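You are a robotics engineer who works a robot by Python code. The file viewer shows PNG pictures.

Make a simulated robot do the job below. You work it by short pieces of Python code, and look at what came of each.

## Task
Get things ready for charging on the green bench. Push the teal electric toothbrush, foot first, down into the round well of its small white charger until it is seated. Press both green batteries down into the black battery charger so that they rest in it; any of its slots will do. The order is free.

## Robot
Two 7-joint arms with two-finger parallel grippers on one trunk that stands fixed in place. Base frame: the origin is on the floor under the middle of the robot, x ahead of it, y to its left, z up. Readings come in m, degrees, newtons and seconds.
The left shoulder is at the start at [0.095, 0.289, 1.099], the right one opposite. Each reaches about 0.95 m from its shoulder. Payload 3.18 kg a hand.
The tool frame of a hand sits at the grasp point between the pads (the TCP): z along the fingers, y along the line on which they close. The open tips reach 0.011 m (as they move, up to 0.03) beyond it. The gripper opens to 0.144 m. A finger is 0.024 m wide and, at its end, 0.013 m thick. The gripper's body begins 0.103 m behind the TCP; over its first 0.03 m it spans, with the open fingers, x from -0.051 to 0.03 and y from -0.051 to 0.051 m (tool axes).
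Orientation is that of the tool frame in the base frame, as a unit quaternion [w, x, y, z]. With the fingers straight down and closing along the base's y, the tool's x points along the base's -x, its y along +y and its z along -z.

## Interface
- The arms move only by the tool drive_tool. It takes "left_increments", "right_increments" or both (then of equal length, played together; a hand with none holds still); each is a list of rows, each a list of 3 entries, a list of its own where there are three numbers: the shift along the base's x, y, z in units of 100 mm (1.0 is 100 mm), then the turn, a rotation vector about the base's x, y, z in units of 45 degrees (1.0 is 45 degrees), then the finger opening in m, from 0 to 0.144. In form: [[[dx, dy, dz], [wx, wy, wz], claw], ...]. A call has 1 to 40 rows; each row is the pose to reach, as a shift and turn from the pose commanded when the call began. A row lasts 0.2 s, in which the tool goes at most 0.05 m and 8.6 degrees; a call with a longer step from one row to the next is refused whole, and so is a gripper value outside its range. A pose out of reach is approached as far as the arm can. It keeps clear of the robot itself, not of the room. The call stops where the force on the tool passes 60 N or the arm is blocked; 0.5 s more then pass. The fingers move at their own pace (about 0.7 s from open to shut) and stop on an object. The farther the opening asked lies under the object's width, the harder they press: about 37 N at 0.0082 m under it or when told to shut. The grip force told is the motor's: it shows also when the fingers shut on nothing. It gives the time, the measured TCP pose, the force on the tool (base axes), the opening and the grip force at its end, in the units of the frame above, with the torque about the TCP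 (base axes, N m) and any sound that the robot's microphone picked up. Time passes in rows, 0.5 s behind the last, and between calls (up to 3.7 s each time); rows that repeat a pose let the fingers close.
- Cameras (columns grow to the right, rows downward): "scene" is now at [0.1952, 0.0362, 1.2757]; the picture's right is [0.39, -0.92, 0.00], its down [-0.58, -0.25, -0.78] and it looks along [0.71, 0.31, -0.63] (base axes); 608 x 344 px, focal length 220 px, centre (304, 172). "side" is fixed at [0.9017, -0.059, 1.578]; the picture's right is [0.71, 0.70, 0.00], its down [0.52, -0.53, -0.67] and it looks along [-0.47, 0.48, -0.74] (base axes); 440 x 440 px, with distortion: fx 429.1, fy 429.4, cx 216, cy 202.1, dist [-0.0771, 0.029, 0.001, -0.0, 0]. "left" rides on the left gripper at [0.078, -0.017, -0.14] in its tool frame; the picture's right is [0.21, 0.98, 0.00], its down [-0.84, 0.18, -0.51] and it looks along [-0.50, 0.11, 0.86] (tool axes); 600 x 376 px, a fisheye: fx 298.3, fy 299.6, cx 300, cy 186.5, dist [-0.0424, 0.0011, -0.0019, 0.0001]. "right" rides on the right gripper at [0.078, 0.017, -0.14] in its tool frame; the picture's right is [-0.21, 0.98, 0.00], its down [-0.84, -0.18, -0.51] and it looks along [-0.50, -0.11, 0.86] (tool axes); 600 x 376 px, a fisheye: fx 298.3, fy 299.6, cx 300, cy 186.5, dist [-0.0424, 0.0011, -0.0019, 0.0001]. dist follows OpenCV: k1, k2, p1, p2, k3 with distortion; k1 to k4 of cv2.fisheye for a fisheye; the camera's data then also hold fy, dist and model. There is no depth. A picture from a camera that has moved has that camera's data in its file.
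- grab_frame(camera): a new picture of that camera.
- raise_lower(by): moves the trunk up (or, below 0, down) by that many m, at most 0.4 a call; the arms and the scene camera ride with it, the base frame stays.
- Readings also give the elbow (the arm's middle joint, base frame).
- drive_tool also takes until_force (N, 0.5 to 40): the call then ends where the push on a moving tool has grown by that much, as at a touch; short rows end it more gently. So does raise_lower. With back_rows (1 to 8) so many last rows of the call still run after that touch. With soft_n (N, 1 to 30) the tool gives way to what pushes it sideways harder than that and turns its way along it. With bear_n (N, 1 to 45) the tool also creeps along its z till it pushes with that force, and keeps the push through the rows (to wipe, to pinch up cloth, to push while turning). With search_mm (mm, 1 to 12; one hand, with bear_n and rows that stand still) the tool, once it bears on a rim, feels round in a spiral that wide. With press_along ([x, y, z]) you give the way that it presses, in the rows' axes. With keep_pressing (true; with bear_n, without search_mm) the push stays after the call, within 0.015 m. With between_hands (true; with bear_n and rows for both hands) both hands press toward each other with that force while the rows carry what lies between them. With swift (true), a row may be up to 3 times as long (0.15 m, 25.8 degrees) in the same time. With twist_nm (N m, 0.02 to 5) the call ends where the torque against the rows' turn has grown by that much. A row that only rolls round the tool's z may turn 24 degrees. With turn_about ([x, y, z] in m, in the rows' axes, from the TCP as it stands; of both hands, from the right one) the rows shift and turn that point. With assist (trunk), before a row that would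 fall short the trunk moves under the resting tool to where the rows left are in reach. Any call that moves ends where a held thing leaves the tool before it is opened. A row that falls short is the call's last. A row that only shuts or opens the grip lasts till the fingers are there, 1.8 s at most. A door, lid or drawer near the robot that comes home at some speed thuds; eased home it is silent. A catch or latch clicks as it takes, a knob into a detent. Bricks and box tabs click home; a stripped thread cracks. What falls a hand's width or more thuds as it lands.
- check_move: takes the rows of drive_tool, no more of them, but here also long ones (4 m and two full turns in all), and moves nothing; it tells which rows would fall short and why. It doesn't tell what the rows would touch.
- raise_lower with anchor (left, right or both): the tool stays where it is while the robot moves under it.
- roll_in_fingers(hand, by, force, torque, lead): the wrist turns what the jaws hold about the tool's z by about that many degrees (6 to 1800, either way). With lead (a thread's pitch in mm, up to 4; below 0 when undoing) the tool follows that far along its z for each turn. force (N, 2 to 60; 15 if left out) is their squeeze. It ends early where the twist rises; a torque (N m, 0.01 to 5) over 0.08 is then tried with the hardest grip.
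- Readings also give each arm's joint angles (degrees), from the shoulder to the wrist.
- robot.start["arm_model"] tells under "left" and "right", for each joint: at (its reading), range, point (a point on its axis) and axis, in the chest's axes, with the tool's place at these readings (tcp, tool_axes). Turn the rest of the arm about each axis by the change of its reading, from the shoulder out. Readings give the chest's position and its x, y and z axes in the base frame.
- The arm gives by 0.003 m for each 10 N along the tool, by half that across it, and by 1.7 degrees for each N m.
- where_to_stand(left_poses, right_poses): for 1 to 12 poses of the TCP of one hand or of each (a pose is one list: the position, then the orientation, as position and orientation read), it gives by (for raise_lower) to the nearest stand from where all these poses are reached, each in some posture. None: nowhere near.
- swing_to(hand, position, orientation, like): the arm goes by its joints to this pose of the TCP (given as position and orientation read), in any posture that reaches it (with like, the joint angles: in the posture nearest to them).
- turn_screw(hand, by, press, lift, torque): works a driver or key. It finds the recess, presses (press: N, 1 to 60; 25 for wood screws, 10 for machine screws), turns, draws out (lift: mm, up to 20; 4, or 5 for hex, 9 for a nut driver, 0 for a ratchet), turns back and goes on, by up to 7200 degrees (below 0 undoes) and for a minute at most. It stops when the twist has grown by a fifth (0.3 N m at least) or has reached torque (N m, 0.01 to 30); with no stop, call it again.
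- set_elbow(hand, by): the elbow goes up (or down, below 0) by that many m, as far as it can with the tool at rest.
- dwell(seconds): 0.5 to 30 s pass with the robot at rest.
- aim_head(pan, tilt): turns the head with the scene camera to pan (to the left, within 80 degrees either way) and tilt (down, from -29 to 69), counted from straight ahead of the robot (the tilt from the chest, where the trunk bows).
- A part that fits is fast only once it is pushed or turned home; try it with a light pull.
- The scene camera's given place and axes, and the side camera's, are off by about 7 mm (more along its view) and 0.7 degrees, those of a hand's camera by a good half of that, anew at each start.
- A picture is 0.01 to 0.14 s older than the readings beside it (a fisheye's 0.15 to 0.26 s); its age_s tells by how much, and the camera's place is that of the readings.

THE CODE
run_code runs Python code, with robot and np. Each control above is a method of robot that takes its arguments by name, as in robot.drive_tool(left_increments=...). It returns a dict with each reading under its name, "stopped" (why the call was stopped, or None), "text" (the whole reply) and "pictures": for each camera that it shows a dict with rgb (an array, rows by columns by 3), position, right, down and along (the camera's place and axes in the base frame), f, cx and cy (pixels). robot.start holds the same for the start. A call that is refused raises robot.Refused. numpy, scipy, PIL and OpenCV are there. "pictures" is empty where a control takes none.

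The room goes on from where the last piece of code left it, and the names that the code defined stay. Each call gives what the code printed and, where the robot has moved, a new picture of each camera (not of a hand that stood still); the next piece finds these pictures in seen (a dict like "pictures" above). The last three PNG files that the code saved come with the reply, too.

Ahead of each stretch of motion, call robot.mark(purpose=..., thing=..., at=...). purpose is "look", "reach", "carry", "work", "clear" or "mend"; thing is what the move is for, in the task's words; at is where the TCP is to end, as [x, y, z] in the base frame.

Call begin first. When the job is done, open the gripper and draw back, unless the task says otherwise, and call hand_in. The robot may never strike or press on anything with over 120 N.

Request:
begin()

```text
The code runs in /workdir/runs/start0.
t: 0.0
left_position: [0.4625, 0.5055, 1.0079]
left_orientation: [0.0, 0.0, 1.0, -0.001]
left_ft_force: [0.2, -0.1, 0.3]
left_torque: [-0.01, 0.0, -0.02]
left_gripper_width: 0.1441
left_grasp_force: 0.0
left_joint angles: [102.8, 79.6, -64.0, 109.5, 163.9, -153.0, 96.4]
left_elbow: [0.1889, 0.6416, 1.1153]
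right_position: [0.4134, 0.0644, 1.0959]
right_orientation: [0.0, 0.001, 1.0, -0.001]
right_ft_force: [0.8, 0.1, 1.0]
right_torque: [0.01, 0.03, 0.0]
right_gripper_width: 0.1436
right_grasp_force: 0.0
right_joint angles: [135.4, 1.9, -84.6, 90.8, -96.0, 116.9, -127.1]
right_elbow: [0.3965, -0.2728, 1.2978]
trunk travel left (down, up): [-0.183, 0.187]
chest position: [0.0753, -0.0004, 1.1033]
chest axes: [[0.9765, -0.0002, -0.2154], [0.0002, 1.0, 0.0], [0.2154, 0.0, 0.9765]]
head pan, tilt: [23.2, 39.1]
at 0 s; pictures: scene, right, left, side
```

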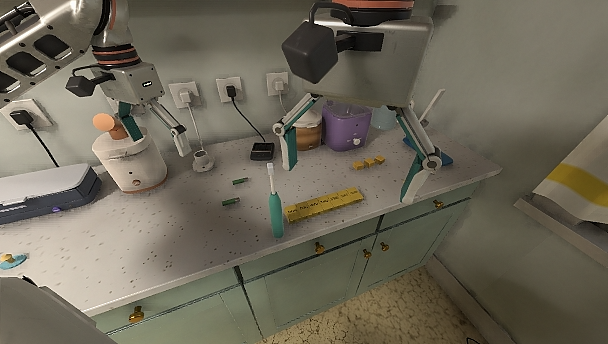

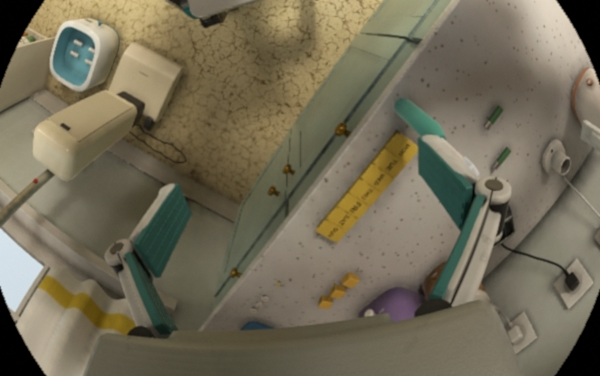

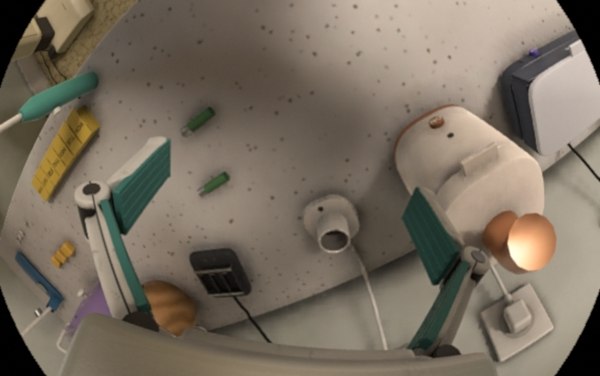

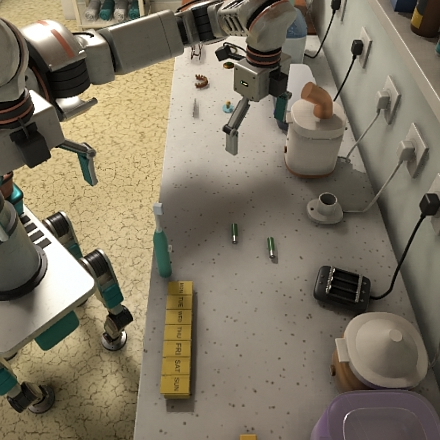

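```python
import cv2, os
from PIL import Image
S=robot.start
print(S.keys())
for k,v in S['pictures'].items():
    print(k,{a:(b if a!='rgb' else b.shape) for a,b in v.items()})
print(S['arm_model'])
def crop(p,box,s,name):
    im=Image.fromarray(p['rgb'] if isinstance(p,dict) else p).crop(box)
    im=im.resize((int(im.width*s),int(im.height*s)),Image.BICUBIC); im.save(name)
P0=S['pictures']
crop(P0['side'],(130,170,400,340),5,'a.png')
crop(P0['scene'],(170,130,330,250),7,'b.png')
crop(P0['left'],(150,80,400,320),5,'c.png')
```

```text
dict_keys(['stopped', 'text', 't', 'left_position', 'left_orientation', 'left_ft_force', 'left_torque', 'left_gripper_width', 'left_grasp_force', 'left_joint angles', 'left_elbow', 'right_position', 'right_orientation', 'right_ft_force', 'right_torque', 'right_gripper_width', 'right_grasp_force', 'right_joint angles', 'right_elbow', 'trunk travel left (down, up)', 'chest position', 'chest axes', 'head pan, tilt', 'pictures', 'arm_model'])
scene {'position': array([0.1952, 0.0362, 1.2757]), 'right': array([ 0.394 , -0.9191,  0.    ]), 'down': array([-0.58  , -0.2486, -0.7758]), 'along': array([ 0.713 ,  0.3056, -0.631 ]), 'f': 219.9, 'cx': 304.0, 'cy': 172.0, 'age_s': 0.023, 'rgb': (344, 608, 3)}
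right {'position': array([0.3354, 0.0809, 1.2355]), 'right': array([0.2107, 0.9776, 0.001 ]), 'down': array([ 0.8422, -0.1822,  0.5074]), 'along': array([ 0.4961, -0.1062, -0.8618]), 'f': 298.3, 'cx': 300.0, 'cy': 186.5, 'fy': 299.6, 'dist': array([-0.0424,  0.0011, -0.0019,  0.0001]), 'model': 'fisheye', 'age_s': 0.226, 'rgb': (376, 600, 3)}
left {'position': array([0.3835, 0.4892, 1.1473]), 'right': array([-0.2098,  0.9777, -0.0013]), 'down': array([0.8423, 0.1814, 0.5076]), 'along': array([ 0.4965,  0.1054, -0.8616]), 'f': 298.3, 'cx': 300.0, 'cy': 186.5, 'fy': 299.6, 'dist': array([-0.0424,  0.0011, -0.0019,  0.0001]), 'model': 'fisheye', 'age_s': 0.208, 'rgb': (376, 600, 3)}
side {'position': array([ 0.9017, -0.059 ,  1.578 ]), 'right': array([0.7123, 0.7019, 0.    ]), 'down': array([ 0.5197, -0.5274, -0.6722]), 'along': array([-0.4718,  0.4788, -0.7404]), 'f': 429.1, 'cx': 216.0, 'cy': 202.1, 'fy': 429.4, 'dist': array([-0.0771,  0.029 ,  0.001 , -0.    ,  0.    ]), 'model': 'radial', 'age_s': 0.1, 'rgb': (440, 440, 3)}
{'left': {'at': [102.85, 79.57, -64.02, 109.49, 163.86, -153.04, 96.44], 'range': [[-66.0, 170.0], [-23.0, 147.0], [-147.0, 147.0], [2.0, 144.0], [-164.0, 164.0], [-164.0, 164.0], [-172.0, 172.0]], 'point': [[0.02, 0.2156, 0.0], [0.02, 0.2886, 0.0], [0.0393, 0.396, 0.0044], [0.1082, 0.6415, 0.0342], [0.1925, 0.617, 0.1036], [0.3437, 0.507, 0.2349], [0.3556, 0.5069, 0.1812]], 'axis': [[0.0, -1.0, 0.0], [-0.2224, 0.0, 0.975], [-0.1765, -0.9835, -0.0403], [0.62, -0.0793, -0.7806], [-0.6618, 0.4816, -0.5745], [-0.9482, 0.0968, 0.3027], [-0.2158, 0.0002, 0.9764]], 'slides': [False, False, False, False, False, False, False], 'tcp': [0.3979, 0.5069, -0.0102], 'tool_axes': [[-0.9765, -0.0004, -0.2158], [-0.0004, 1.0, -0.0002], [0.2158, -0.0002, -0.9764]]},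 'right': {'at': [135.38, 1.95, -84.62, 90.78, -95.99, 116.9, -127.12], 'range': [[-66.0, 170.0], [-23.0, 147.0], [-147.0, 147.0], [2.0, 144.0], [-164.0, 164.0], [-164.0, 164.0], [-172.0, 172.0]], 'point': [[0.02, -0.2156, 0.0], [0.02, -0.2886, 0.0], [0.0967, -0.2923, 0.0777], [0.2742, -0.2698, 0.2617], [0.2905, -0.1634, 0.2926], [0.2785, 0.064, 0.311], [0.2903, 0.064, 0.2573]], 'axis': [[0.0, -1.0, 0.0], [0.7117, 0.0, -0.7024], [0.702, -0.034, 0.7113], [-0.7108, -0.0938, 0.6971], [-0.0526, 0.9954, 0.0802], [-0.5662, 0.5239, -0.6364], [0.215, 0.0006, -0.9766]], 'slides': [False, False, False, False, False, False, False], 'tcp': [0.3324, 0.0641, 0.0658], 'tool_axes': [[-0.9766, 0.0014, -0.215], [0.0012, 1.0, 0.0009], [0.215, 0.0006, -0.9766]]}}
at 0 s; pictures: a.png, b.png, c.png
```

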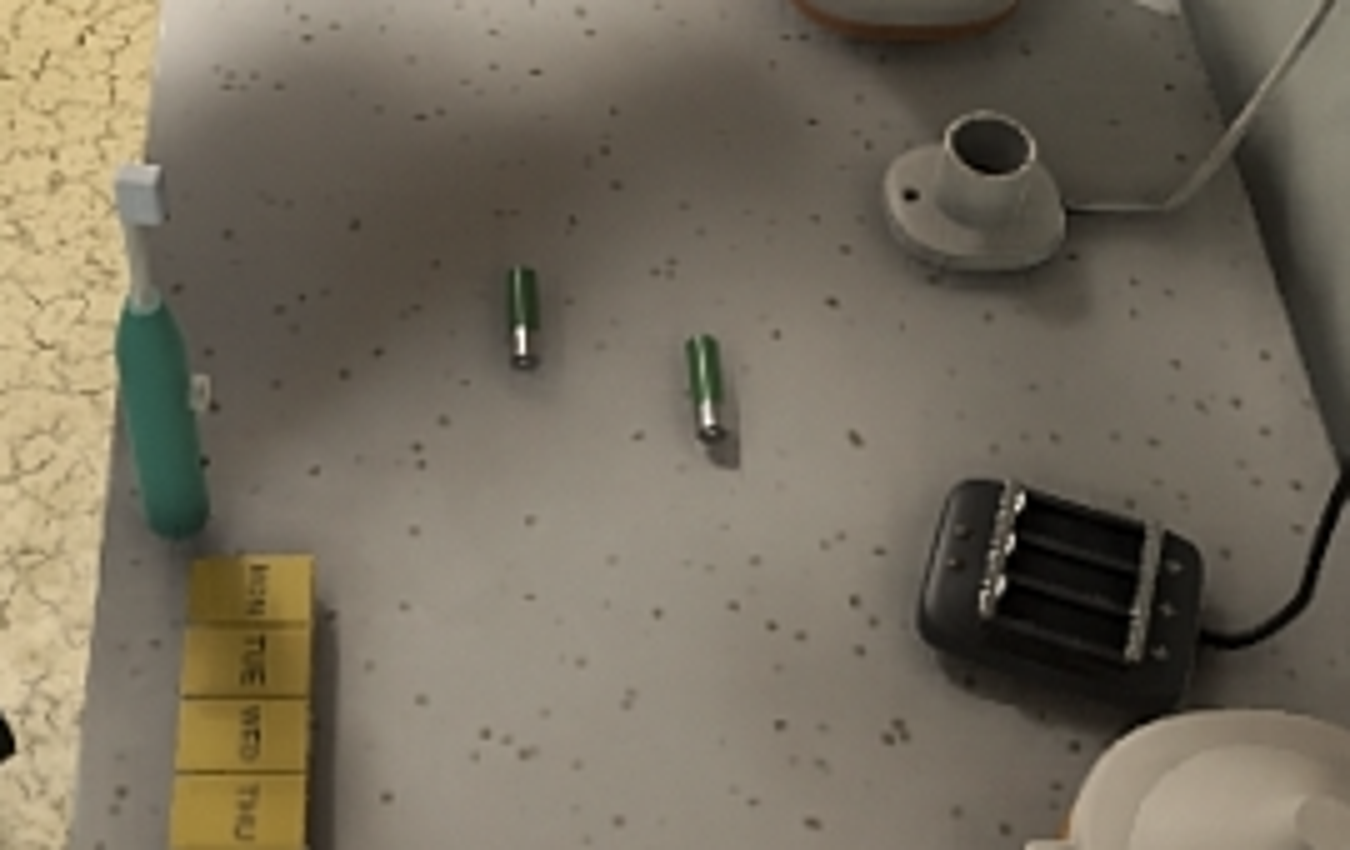

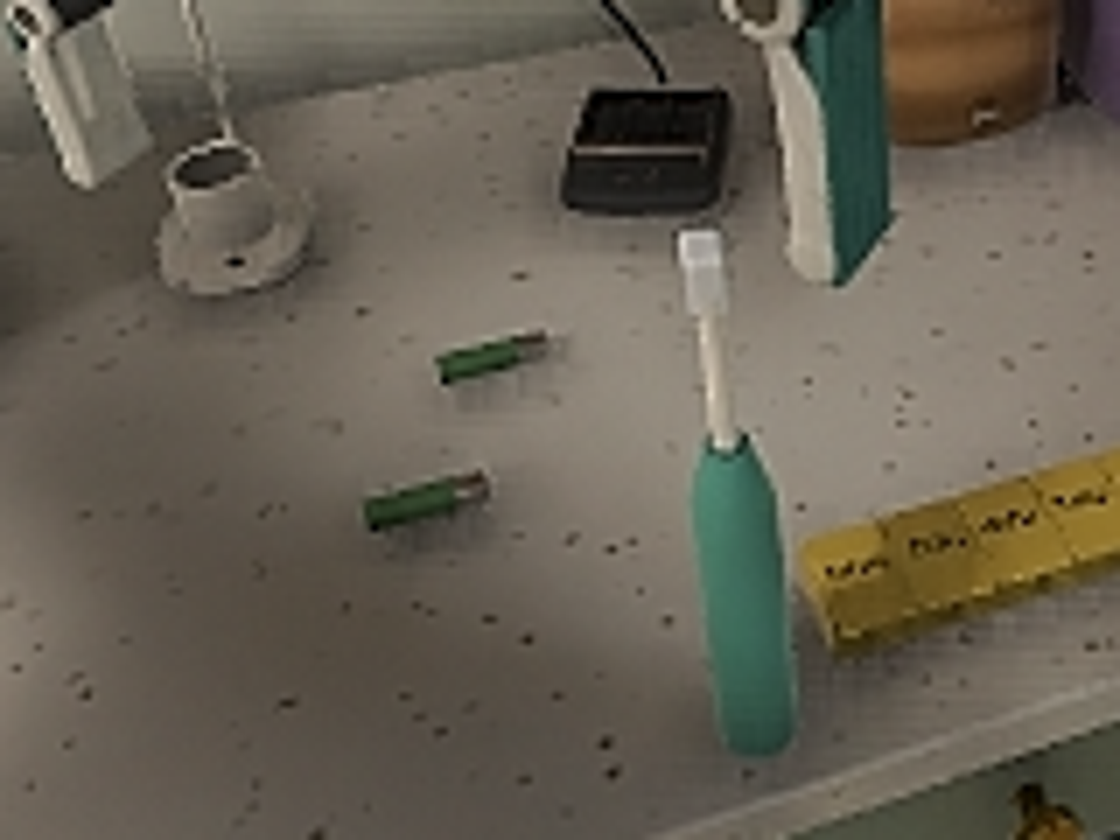

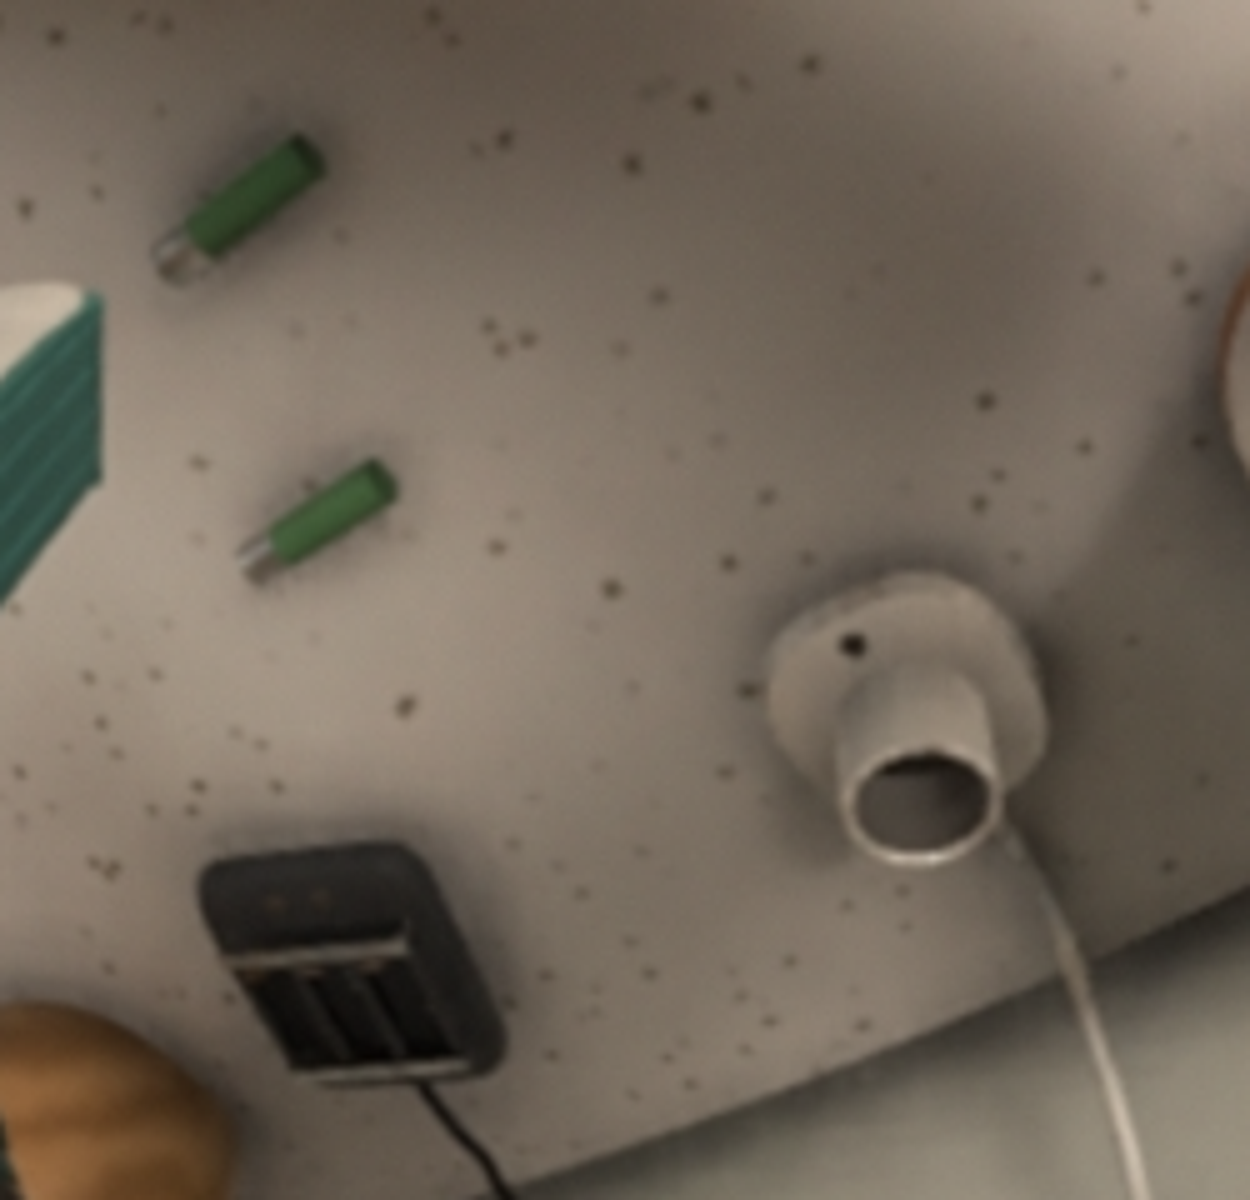

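```python
from scipy.spatial.transform import Rotation as Rot
from scipy.optimize import least_squares
def KK(p): return np.array([[p['f'],0,p['cx']],[0,p.get('fy',p['f']),p['cy']],[0,0,1.]])
def RR(p): return np.array([p['right'],p['down'],p['along']]).T
def und(p,uv):
    uv=np.array(uv,float).reshape(-1,1,2)
    m=p.get('model')
    if m=='fisheye': n=cv2.fisheye.undistortPoints(uv,KK(p),np.array(p['dist'],float))
    elif m=='radial': n=cv2.undistortPoints(uv,KK(p),np.array(p['dist'],float))
    else: n=cv2.undistortPoints(uv,KK(p),None)
    return n.reshape(-1,2)
def ray(p,uv):
    n=und(p,uv)[0]; d=RR(p)@np.array([n[0],n[1],1]); return np.array(p['position']),d/np.linalg.norm(d)
def proj(p,X):
    X=np.array(X,float).reshape(-1,3); c=(X-p['position'])@RR(p)
    m=p.get('model'); z=np.zeros(3)
    if m=='fisheye':
        r=np.hypot(c[:,0],c[:,1]); th=np.arctan2(r,c[:,2]); k=p['dist']
        td=th*(1+k[0]*th**2+k[1]*th**4+k[2]*th**6+k[3]*th**8)
        s=td/np.maximum(r,1e-12)
        return np.c_[p['f']*c[:,0]*s+p['cx'],p['fy']*c[:,1]*s+p['cy']]
    u,_=cv2.projectPoints(c.reshape(-1,1,3),z,z,KK(p),np.array(p['dist'],float) if m=='radial' else None)
    return u.reshape(-1,2)
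def onz(p,uv,z):
    o,d=ray(p,uv); return o+d*(z-o[2])/d[2]
def tri(obs):
    A=np.zeros((3,3));b=np.zeros(3);rs=[]
    for p,uv in obs:
        o,d=ray(p,uv); M=np.eye(3)-np.outer(d,d); A+=M;b+=M@o; rs.append((o,M))
    X=np.linalg.solve(A,b)
    return X,[round(1000*np.linalg.norm(M@(X-o)),1) for o,M in rs]
def avg(cam,n=6):
    ps=[robot.grab_frame(camera=cam)['pictures'][cam] for i in range(n)]
    p=dict(ps[-1]); p['rgb']=np.mean([q['rgb'].astype(float) for q in ps],0).round().astype(np.uint8); return p
A0={c:avg(c) for c in ['side','scene','left','right']}
np.set_printoptions(precision=4,suppress=True)
sd=lambda x,y:(P0['side'],(130+x/5-.5,170+y/5-.5))
sc=lambda x,y:(P0['scene'],(170+x/7-.5,130+y/7-.5))
lf=lambda x,y:(P0['left'],(150+x/5-.5,80+y/5-.5))
pts={'well':[sd(989,143),sc(212,167),lf(921,804)],
'led':[sd(910,194),sc(235,261),lf(852,644)],
'b1-':[sd(521,272),sc(368,516),lf(312,152)],
'b1+':[sd(524,360),sc(488,484),lf(168,267)],
'b2-':[sd(701,341),sc(440,370),lf(387,478)],
'b2+':[sd(712,432),sc(547,343),lf(247,567)],
'brush top':[sd(140,178),sc(700,245)],
'neck':[sd(145,303),sc(723,443)],
}
for k,v in pts.items(): print(k,*tri(v))
crop(A0['side'],(300,255,380,320),14,'a.png')
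crop(A0['side'],(140,195,200,290),11,'b.png')
crop(A0['left'],(0,50,160,210),7,'c.png')
```

```text
well [0.6159 0.5871 0.8639] [np.float64(3.6), np.float64(4.1), np.float64(5.2)]
led [0.5942 0.5653 0.83  ] [np.float64(3.7), np.float64(4.4), np.float64(5.1)]
b1- [0.4929 0.41   0.8216] [np.float64(2.5), np.float64(2.0), np.float64(2.5)]
b1+ [0.5272 0.3758 0.8213] [np.float64(2.7), np.float64(3.3), np.float64(2.8)]
b2- [0.576  0.4378 0.8207] [np.float64(2.9), np.float64(2.8), np.float64(3.3)]
b2+ [0.6102 0.4029 0.8219] [np.float64(3.9), np.float64(4.3), np.float64(4.5)]
brush top [0.4775 0.2271 1.0204] [np.float64(2.1), np.float64(2.1)]
neck [0.4733 0.2243 0.9496] [np.float64(2.5), np.float64(2.5)]
at 0 s; pictures: a.png, b.png, c.png
```

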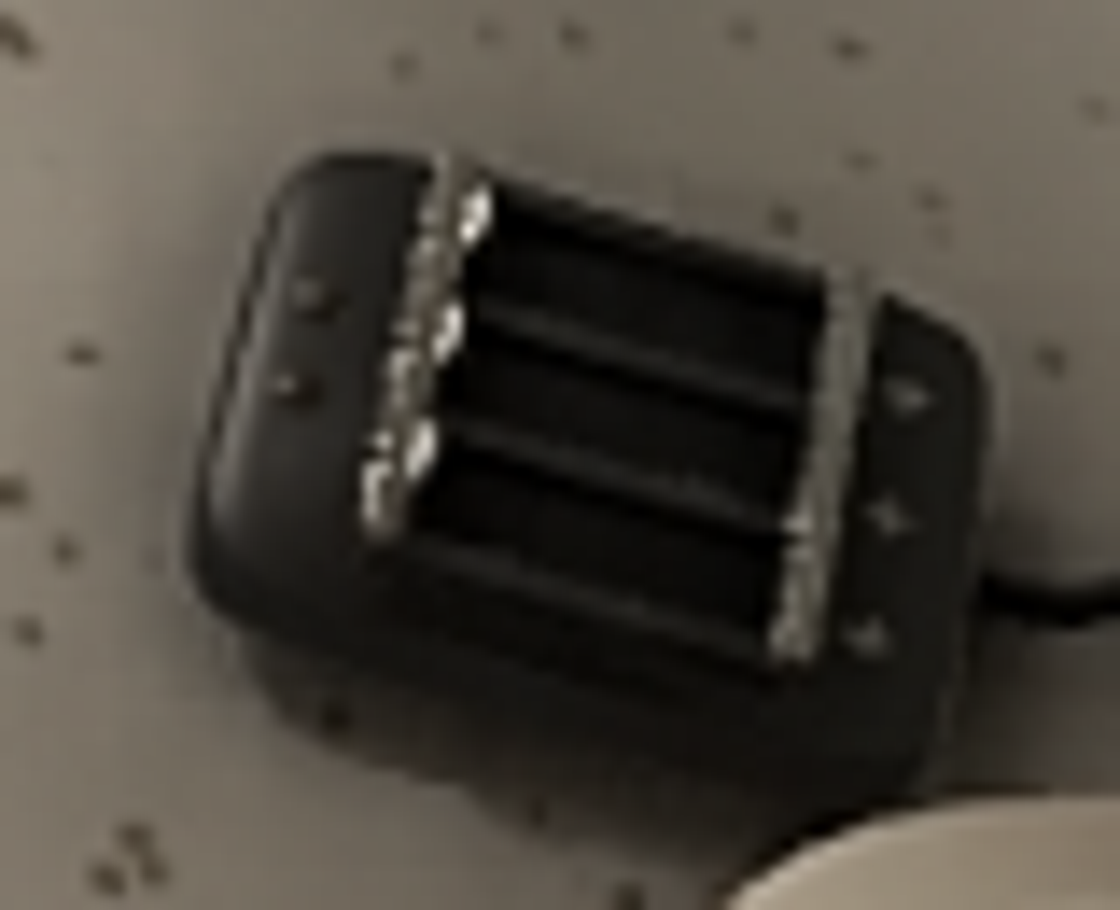

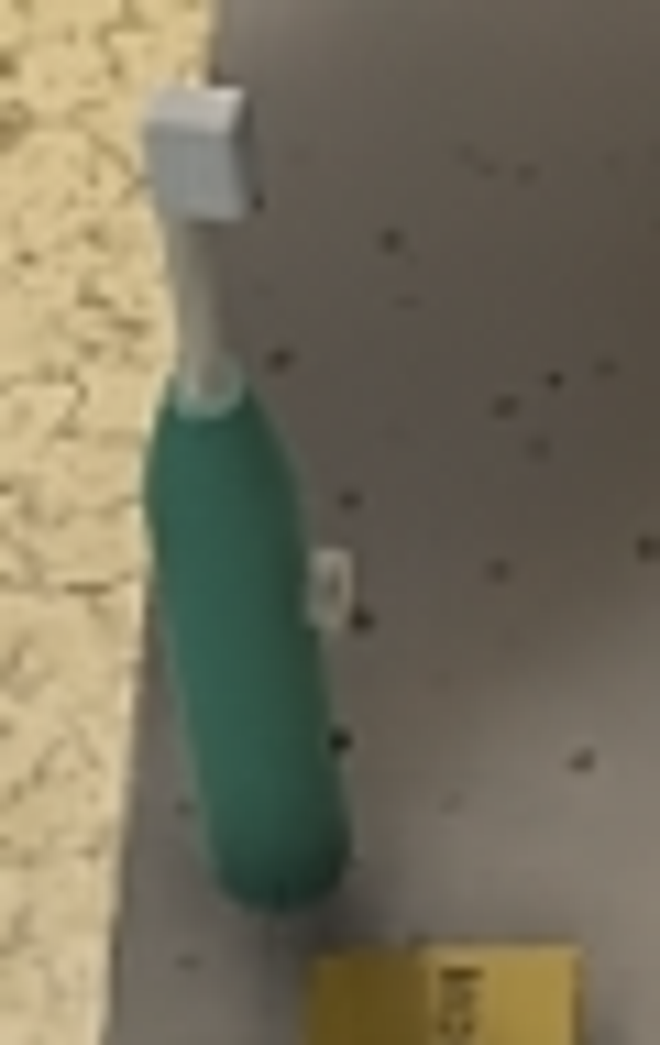

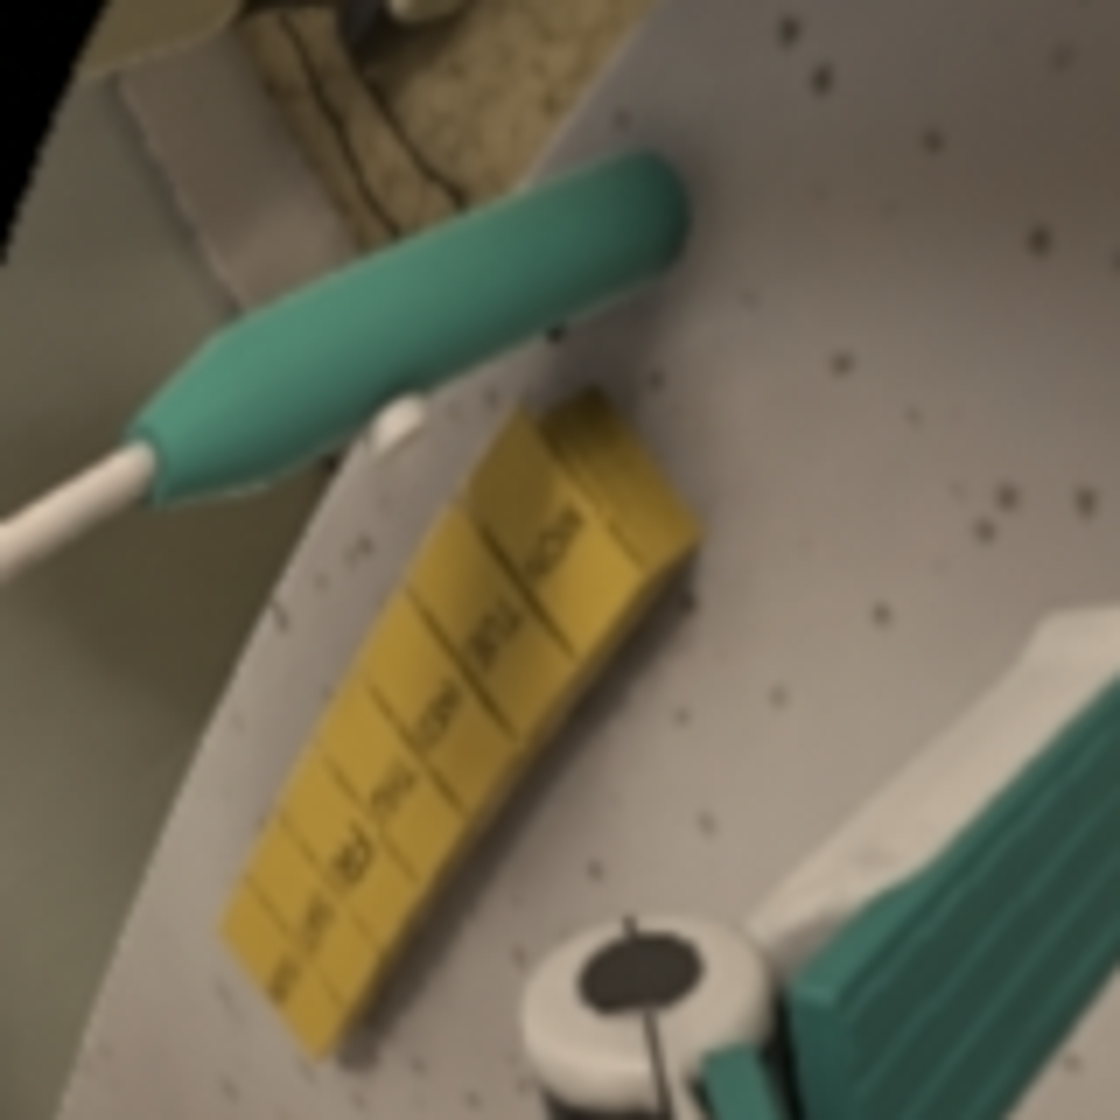

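```python
def ortho(p,z,x0,x1,y0,y1,res):
    # picture: right = -y, down = -x
    xs=np.arange(x1,x0,-res); ys=np.arange(y1,y0,-res)
    Y,X=np.meshgrid(ys,xs); P=np.c_[X.ravel(),Y.ravel(),np.full(X.size,z)]
    u=proj(p,P).astype(np.float32).reshape(X.shape+(2,))
    return cv2.remap(p['rgb'],u[...,0],u[...,1],cv2.INTER_CUBIC)
ims=[ortho(A0[c],0.814,0.25,0.9,0.05,0.75,0.001) for c in ['side','scene','left','right']]
Image.fromarray(np.vstack([np.hstack(ims[:2]),np.hstack(ims[2:])])).save('a.png')
crop(A0['side'],(0,0,440,440),3,'b.png')
crop(A0['scene'],(0,0,608,344),2.5,'c.png')
```

```text
at 0 s; pictures: a.png, b.png, c.png
```

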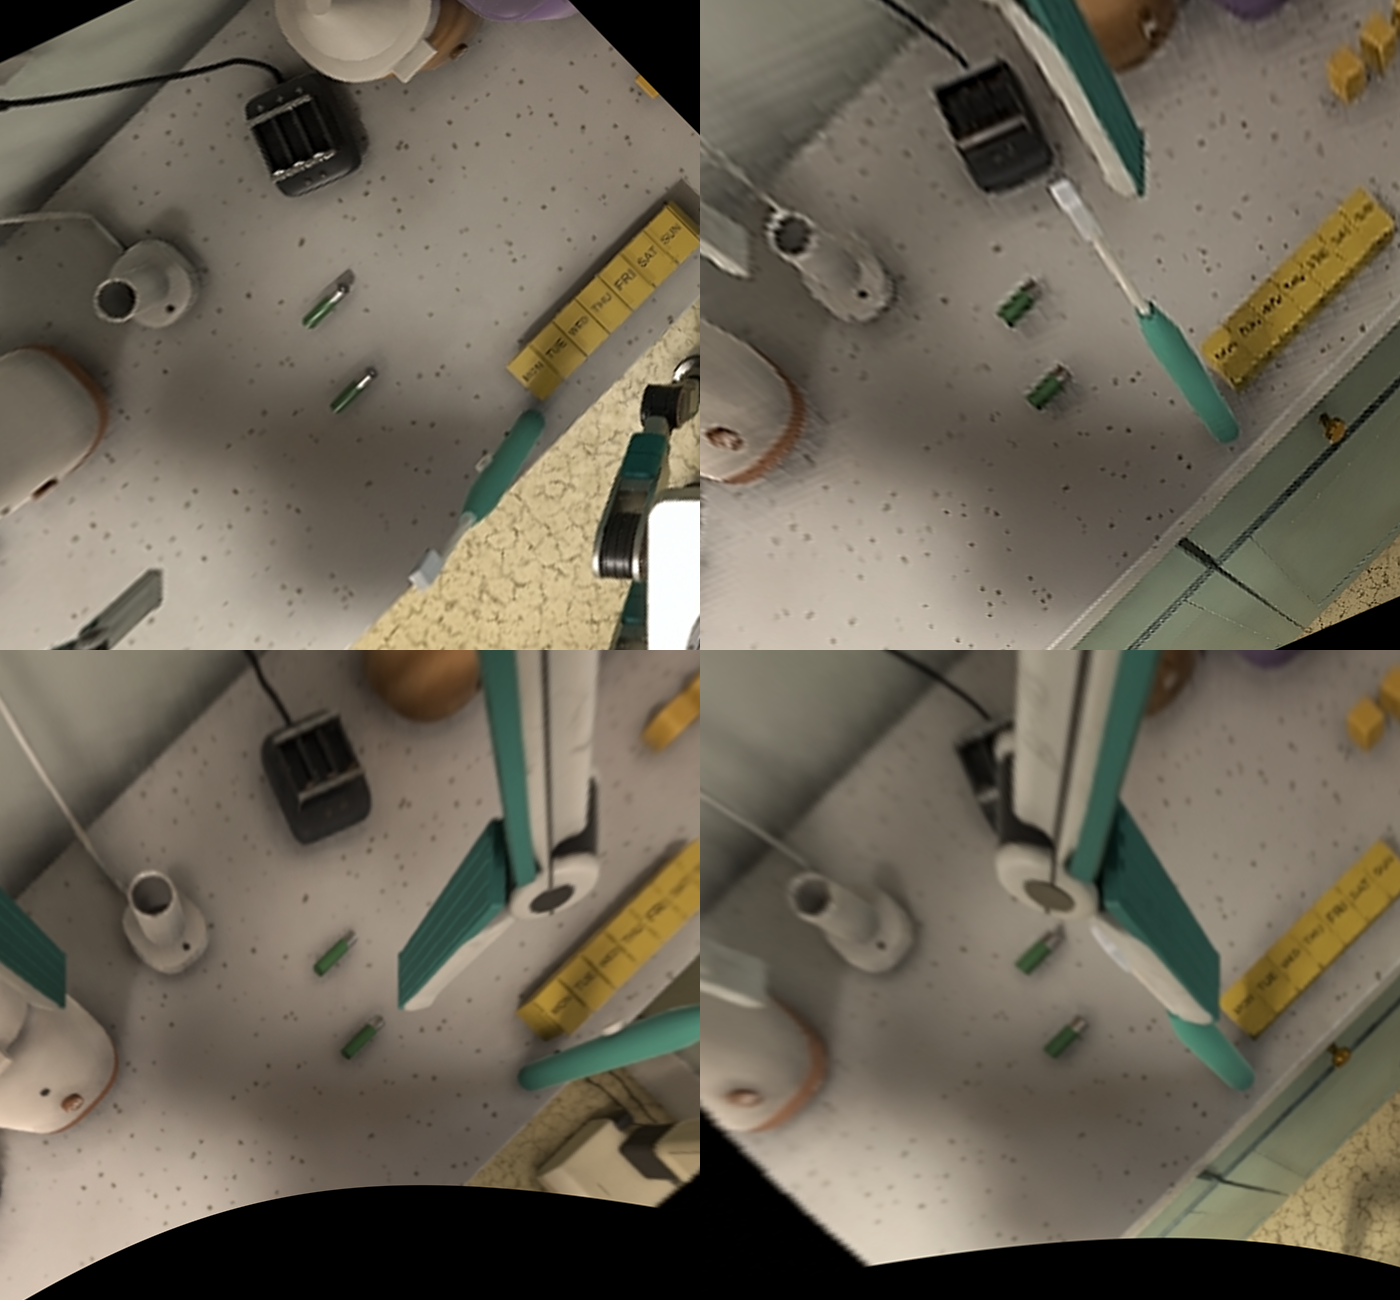

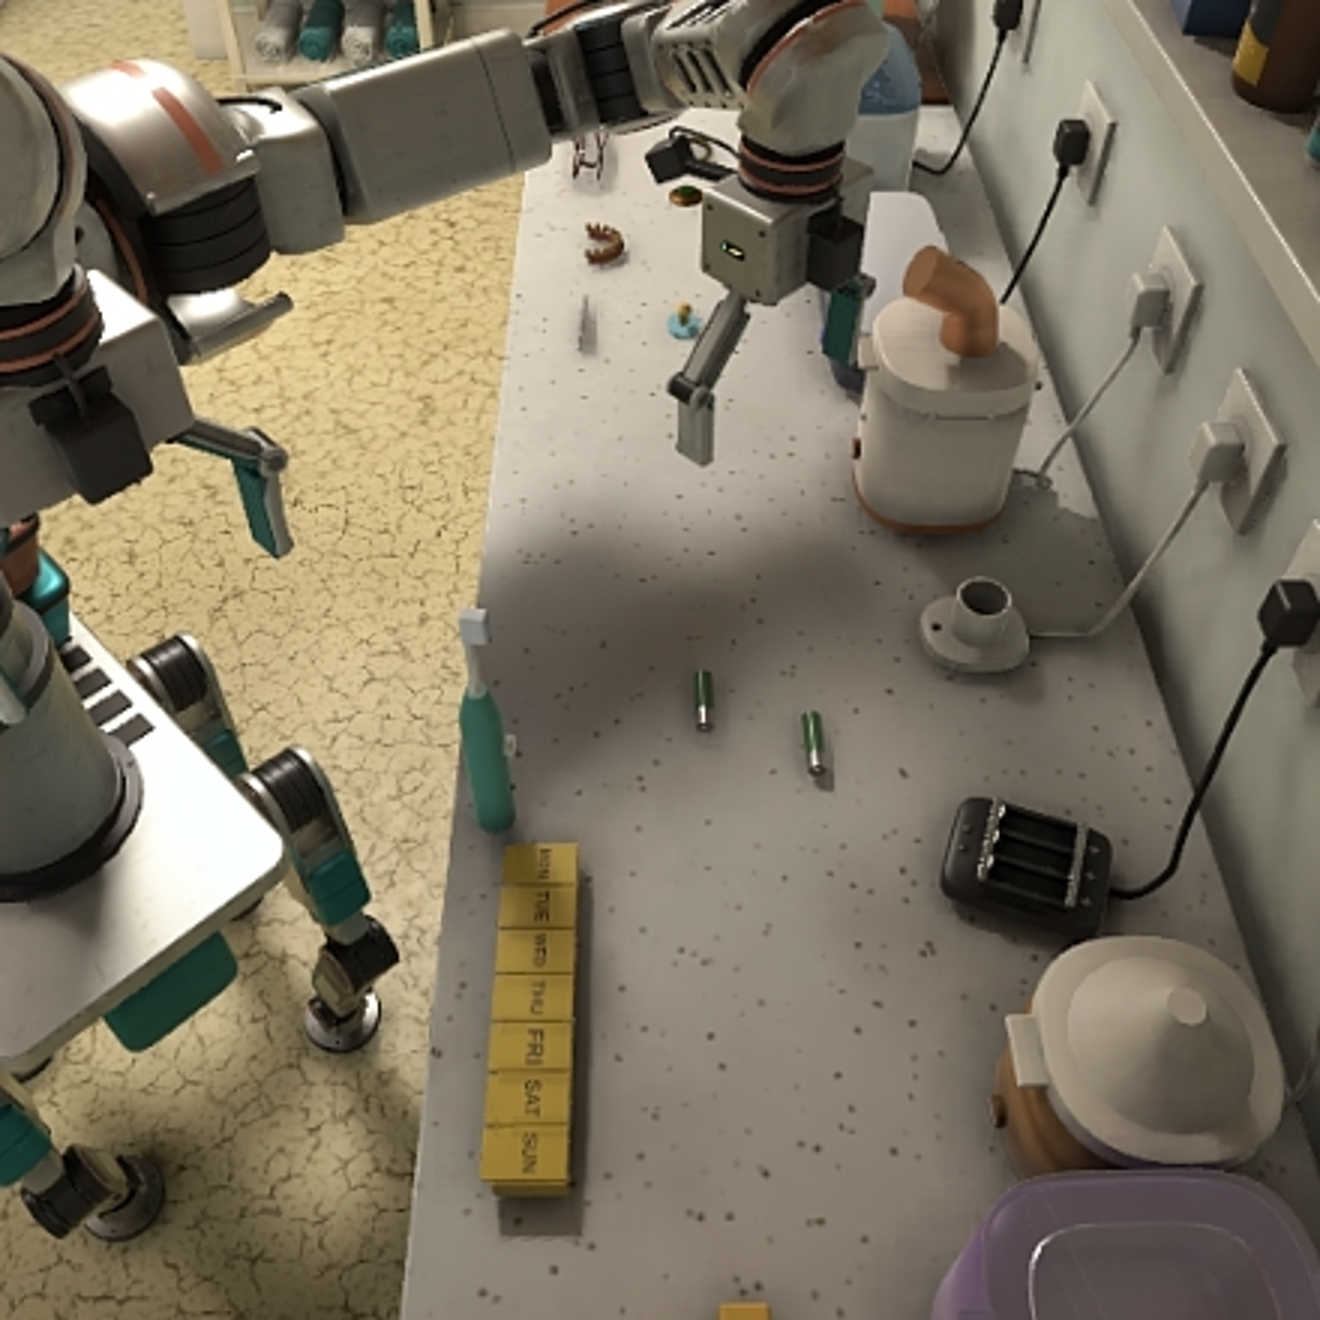

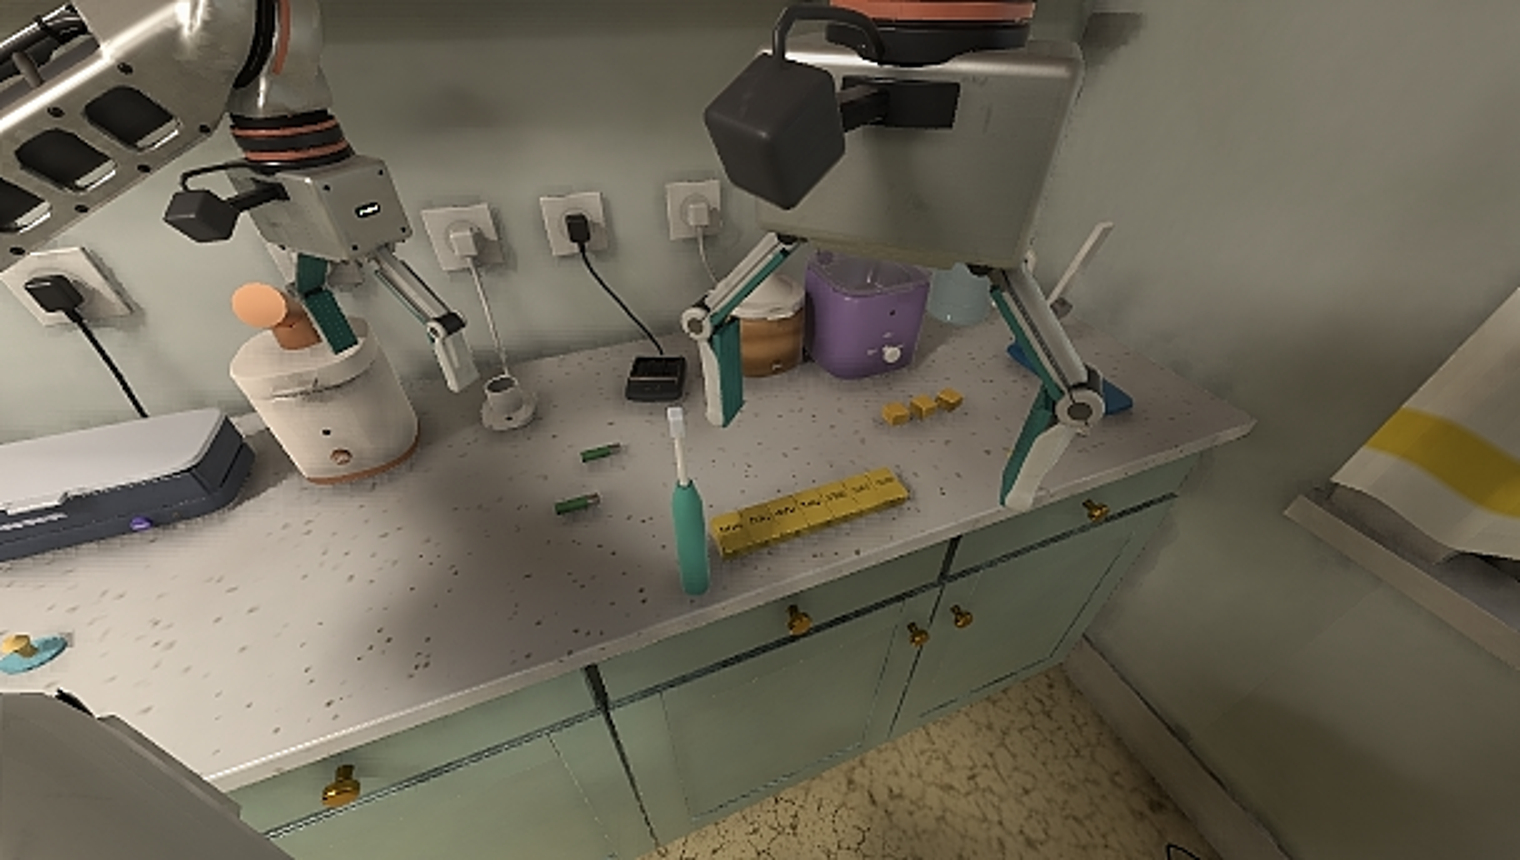

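```python
from scipy import ndimage as ndi
CAM=['side','scene','left','right']
cal={c:np.zeros(6) for c in CAM}; ZT=0.814
def corr(p,c,v=None):
    v=cal[c] if v is None else v
    R=RR(p); U,_,Vt=np.linalg.svd(R); R=U@Vt
    q=dict(p); q['position']=np.array(p['position'])+R@v[:3]
    R2=R@Rot.from_rotvec(v[3:]).as_matrix(); q['right'],q['down'],q['along']=R2.T; return q
def hp(im,s1=1.2,s2=5):
    g=np.log(im.astype(np.float32).mean(2)+10); return cv2.GaussianBlur(g,(0,0),s1)-cv2.GaussianBlur(g,(0,0),s2)
def tmask(im):
    f=cv2.medianBlur(im,11).astype(np.float32); g=f.mean(2)
    sat=(f.max(2)-f.min(2))/(g+1)
    gr=np.hypot(*np.gradient(cv2.GaussianBlur(np.log(g+10),(0,0),1.5)))
    return (g>55)&(sat<0.33)&(gr<0.02)&(f[...,0]>=f[...,1]-1)
def match(pa,ca,pb,cb,box=(0.05,1.0,-0.15,0.95),res=0.001,h=22,s=16,step=18,thr=0.62):
    qa,qb=corr(pa,ca),corr(pb,cb)
    a=ortho(qa,ZT,*box,res); b=ortho(qb,ZT,*box,res)
    ma,mb=tmask(a),tmask(b); a=hp(a); b=hp(b); out=[]
    for i in range(h+s,a.shape[0]-h-s,step):
        for j in range(h+s,a.shape[1]-h-s,step):
            X=np.array([box[1]-i*res,box[3]-j*res,ZT])
            w=(X[0]+X[1])/np.sqrt(2)
            if not 0.47<w<0.96: continue
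            if ma[i-h:i+h+1,j-h:j+h+1].mean()<0.985 or mb[i-h:i+h+1,j-h:j+h+1].mean()<0.985: continue
            r=cv2.matchTemplate(b[i-h-s:i+h+s+1,j-h-s:j+h+s+1],a[i-h:i+h+1,j-h:j+h+1],cv2.TM_CCOEFF_NORMED)
            k,l=np.unravel_index(r.argmax(),r.shape)
            if r[k,l]<thr or min(k,l)==0 or max(k,l)==2*s: continue
            dk=.5*(r[k-1,l]-r[k+1,l])/(r[k-1,l]-2*r[k,l]+r[k+1,l]); dl=.5*(r[k,l-1]-r[k,l+1])/(r[k,l-1]-2*r[k,l]+r[k,l+1])
            Y=X-np.array([(k+dk-s)*res,(l+dl-s)*res,0])
            out.append(np.r_[proj(qa,X)[0],proj(qb,Y)[0]])
    out=np.array(out).reshape(-1,4)
    if len(out)==0: return None
    return (pa,ca,pb,cb,und(pa,out[:,:2]),und(pb,out[:,2:]))
def nz(q,n,z):
    d=np.c_[n,np.ones(len(n))]@RR(q).T; return q['position']+d*((z-q['position'][2])/d[:,2])[:,None]
SIG={'side':[.005,.005,.008,.008,.008,.008],'scene':[.005,.005,.008,.008,.008,.008],'left':[.003,.003,.004,.005,.005,.005],'right':[.003,.003,.004,.005,.005,.005]}
EXTRA=[]
def ba(MS):
    global ZT
    def f(x):
        cs={c:x[6*i:6*i+6] for i,c in enumerate(CAM)}; r=[cs[c]/SIG[c] for c in CAM]
        for pa,ca,pb,cb,na,nb in MS:
            e=(nz(corr(pa,ca,cs[ca]),na,x[24])-nz(corr(pb,cb,cs[cb]),nb,x[24]))[:,:2]/0.001
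            n=np.linalg.norm(e,axis=1,keepdims=True)+1e-9
            r.append((e/n*np.sqrt(np.log1p(n**2))).ravel())
        for g in EXTRA: r.append(np.atleast_1d(g(cs,x[24])))
        return np.concatenate(r)
    s=least_squares(f,np.r_[np.concatenate([cal[c] for c in CAM]),ZT],x_scale=0.005)
    for i,c in enumerate(CAM): cal[c]=s.x[6*i:6*i+6]; print(c,cal[c][:3]*1000,np.degrees(cal[c][3:]))
    ZT=s.x[24]; print('ZT',ZT,'+-',np.sqrt(np.linalg.inv(s.jac.T@s.jac)[24,24]))
    for pa,ca,pb,cb,na,nb in MS:
        e=(nz(corr(pa,ca),na,ZT)-nz(corr(pb,cb),nb,ZT))[:,:2]*1000; print(ca,cb,len(e),np.median(np.linalg.norm(e,axis=1)).round(2),np.median(e,0).round(2))
for it in range(2):
    MS=[m for m in [match(A0[a],a,A0[b],b,s=18 if it==0 else 6) for a,b in [('side','left'),('side','scene'),('side','right'),('left','right'),('left','scene'),('scene','right')]] if m]
    ba(MS)
for k,v in pts.items(): print(k,*tri([(corr(p,c),uv) for (p,uv),c in zip(v,CAM)]))
```

```text
side [-8.3874 -0.5642 12.0468] [-0.2812  0.2042  0.0549]
scene [ 5.9887 -3.4433 -2.4888] [-0.5667  0.3276 -0.0676]
left [-2.3396 -1.9044  1.0232] [-0.1025  0.1826 -0.0059]
right [ 5.9673  1.8767 -0.9792] [ 0.4112 -0.0537 -0.1984]
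ZT 0.8101892043725731 +- 0.003561790954156482
side left 232 0.32 [0.02 0.02]
side scene 368 0.52 [ 0.01 -0.03]
side right 252 0.36 [-0.05  0.03]
left right 227 0.26 [0.   0.04]
left scene 217 0.54 [0.03 0.03]
scene right 194 0.37 [-0.08 -0.07]
side [-8.5662 -1.0469 12.6918] [-0.3044  0.2085  0.0571]
scene [ 5.7287 -3.41   -2.2465] [-0.5612  0.344  -0.0589]
left [-2.5532 -1.8749  0.926 ] [-0.0961  0.185  -0.0049]
right [ 6.0273  1.9689 -0.7238] [ 0.4208 -0.0361 -0.2007]
ZT 0.810478719739145 +- 0.0035611857539094203
side left 240 0.22 [0.01 0.01]
side scene 353 0.51 [-0. -0.]
side right 290 0.26 [-0.04  0.01]
left right 246 0.25 [-0.    0.03]
left scene 232 0.54 [ 0. -0.]
scene right 325 0.42 [-0.02 -0.02]
well [0.6154 0.5808 0.8613] [np.float64(0.4), np.float64(0.4), np.float64(0.3)]
led [0.5939 0.5594 0.8269] [np.float64(0.4), np.float64(0.0), np.float64(0.4)]
b1- [0.4933 0.4049 0.818 ] [np.float64(0.8), np.float64(1.4), np.float64(0.8)]
b1+ [0.5275 0.3705 0.8181] [np.float64(0.5), np.float64(0.4), np.float64(0.5)]
b2- [0.5761 0.4323 0.8177] [np.float64(0.7), np.float64(1.3), np.float64(0.9)]
b2+ [0.61   0.3972 0.8192] [np.float64(0.6), np.float64(0.3), np.float64(0.4)]
brush top [0.4789 0.2199 1.0217] [np.float64(0.8), np.float64(0.8)]
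neck [0.4742 0.2171 0.951 ] [np.float64(0.7), np.float64(0.7)]
at 0 s; pictures: none, as the robot has not moved
```

```python
C0={c:corr(A0[c],c) for c in CAM}
def elev(p,c,w,z0,z1,res=0.00025,d=None):
    # vertical plane through c facing camera
    if d is None:
        d=np.array(c[:2])-p['position'][:2]
    d=np.array(d[:2])/np.linalg.norm(d[:2]); r=np.array([d[1],-d[0],0])
    us=np.arange(-w,w,res); zs=np.arange(z1,z0,-res); U,Z=np.meshgrid(us,zs)
    P=np.array([c[0],c[1],0])+U.reshape(-1,1)*r+Z.reshape(-1,1)*np.array([0,0,1.])
    u=proj(p,P).astype(np.float32).reshape(U.shape+(2,))
    im=cv2.remap(p['rgb'],u[...,0],u[...,1],cv2.INTER_CUBIC).copy()
    for z in np.arange(np.ceil(z0*100),z1*100)/100:
        i=int((z1-z)/res); cv2.line(im,(0,i),(14,i),(255,255,0),1); cv2.putText(im,'%.2f'%z,(15,i+4),0,0.38,(255,255,0),1)
    for k in np.arange(-np.floor(w*100),w*100)/100:
        j=int(round((k+w)/res)); im[::8,j]=(255,0,0) if abs(k)<1e-6 else (255,255,0)
    return im
TB=np.array([0.4742,0.2171])
Image.fromarray(np.hstack([elev(C0[c],TB,0.04,0.79,1.04) for c in CAM])).save('a.png')
WELL=np.array([0.6154,0.5808,0.8613])
Image.fromarray(np.vstack([np.hstack([elev(C0[c],WELL,0.045,0.78,0.89) for c in CAM]),np.hstack([ortho(C0[c],WELL[2],WELL[0]-.045,WELL[0]+.045,WELL[1]-.045,WELL[1]+.045,0.00025)[:360,:360] for c in CAM])])).save('b.png')
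sd2=lambda x,y:(C0['side'],(300+x/14-.5,255+y/14-.5))
sc=lambda x,y:(C0['scene'],(170+x/7-.5,130+y/7-.5))
lf=lambda x,y:(C0['left'],(150+x/5-.5,80+y/5-.5))
print('near L',*tri([sd2(455,160),sc(570,150),lf(405,944)]))
print('near R',*tri([sd2(378,530),sc(708,152),lf(228,962)]))
print('far L',*tri([sd2(855,270),lf(470,1068)]))
print('far R',*tri([sd2(793,660),lf(298,1077)]))
print('wall',onz(C0['side'],(1110/3,560/3),ZT),onz(C0['side'],(1230/3,900/3),ZT))
print('edge',onz(C0['side'],(483/3,550/3),ZT),onz(C0['side'],(404/3,1300/3),ZT))
for z in [1.1,1.2,1.25,1.3,1.35,1.4]:
    a=onz(C0['side'],(1310/3,330/3),z); print('shelf edge if z',z,a,(a[0]+a[1])/2**.5)
ims=[ortho(C0[c],0.842,0.68,0.83,0.33,0.47,0.00025) for c in CAM[:3]]
Image.fromarray((255*(np.hstack(ims)/255.)**0.6).astype(np.uint8)).save('c.png')
```

```text
near L [0.7208 0.4531 0.8394] [np.float64(1.1), np.float64(1.2), np.float64(0.5)]
near R [0.7493 0.3939 0.8373] [np.float64(1.4), np.float64(2.2), np.float64(1.6)]
far L [0.7741 0.4767 0.8406] [np.float64(1.0), np.float64(1.0)]
far R [0.8016 0.4182 0.8383] [np.float64(1.0), np.float64(1.0)]
wall [0.65   0.7348 0.8105] [0.8751 0.5142 0.8105]
edge [0.2724 0.3788 0.8105] [ 0.6721 -0.0235  0.8105]
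shelf edge if z 1.1 [0.7275 0.7    1.1   ] 1.0094157632970095
shelf edge if z 1.2 [0.762  0.5384 1.2   ] 0.9194885769172741
shelf edge if z 1.25 [0.7792 0.4576 1.25  ] 0.8745249837274065
shelf edge if z 1.3 [0.7964 0.3768 1.3   ] 0.8295613905375385
shelf edge if z 1.35 [0.8136 0.296  1.35  ] 0.7845977973476708
shelf edge if z 1.4 [0.8308 0.2152 1.4   ] 0.7396342041578032
at 0 s; pictures: a.png, b.png, c.png
```

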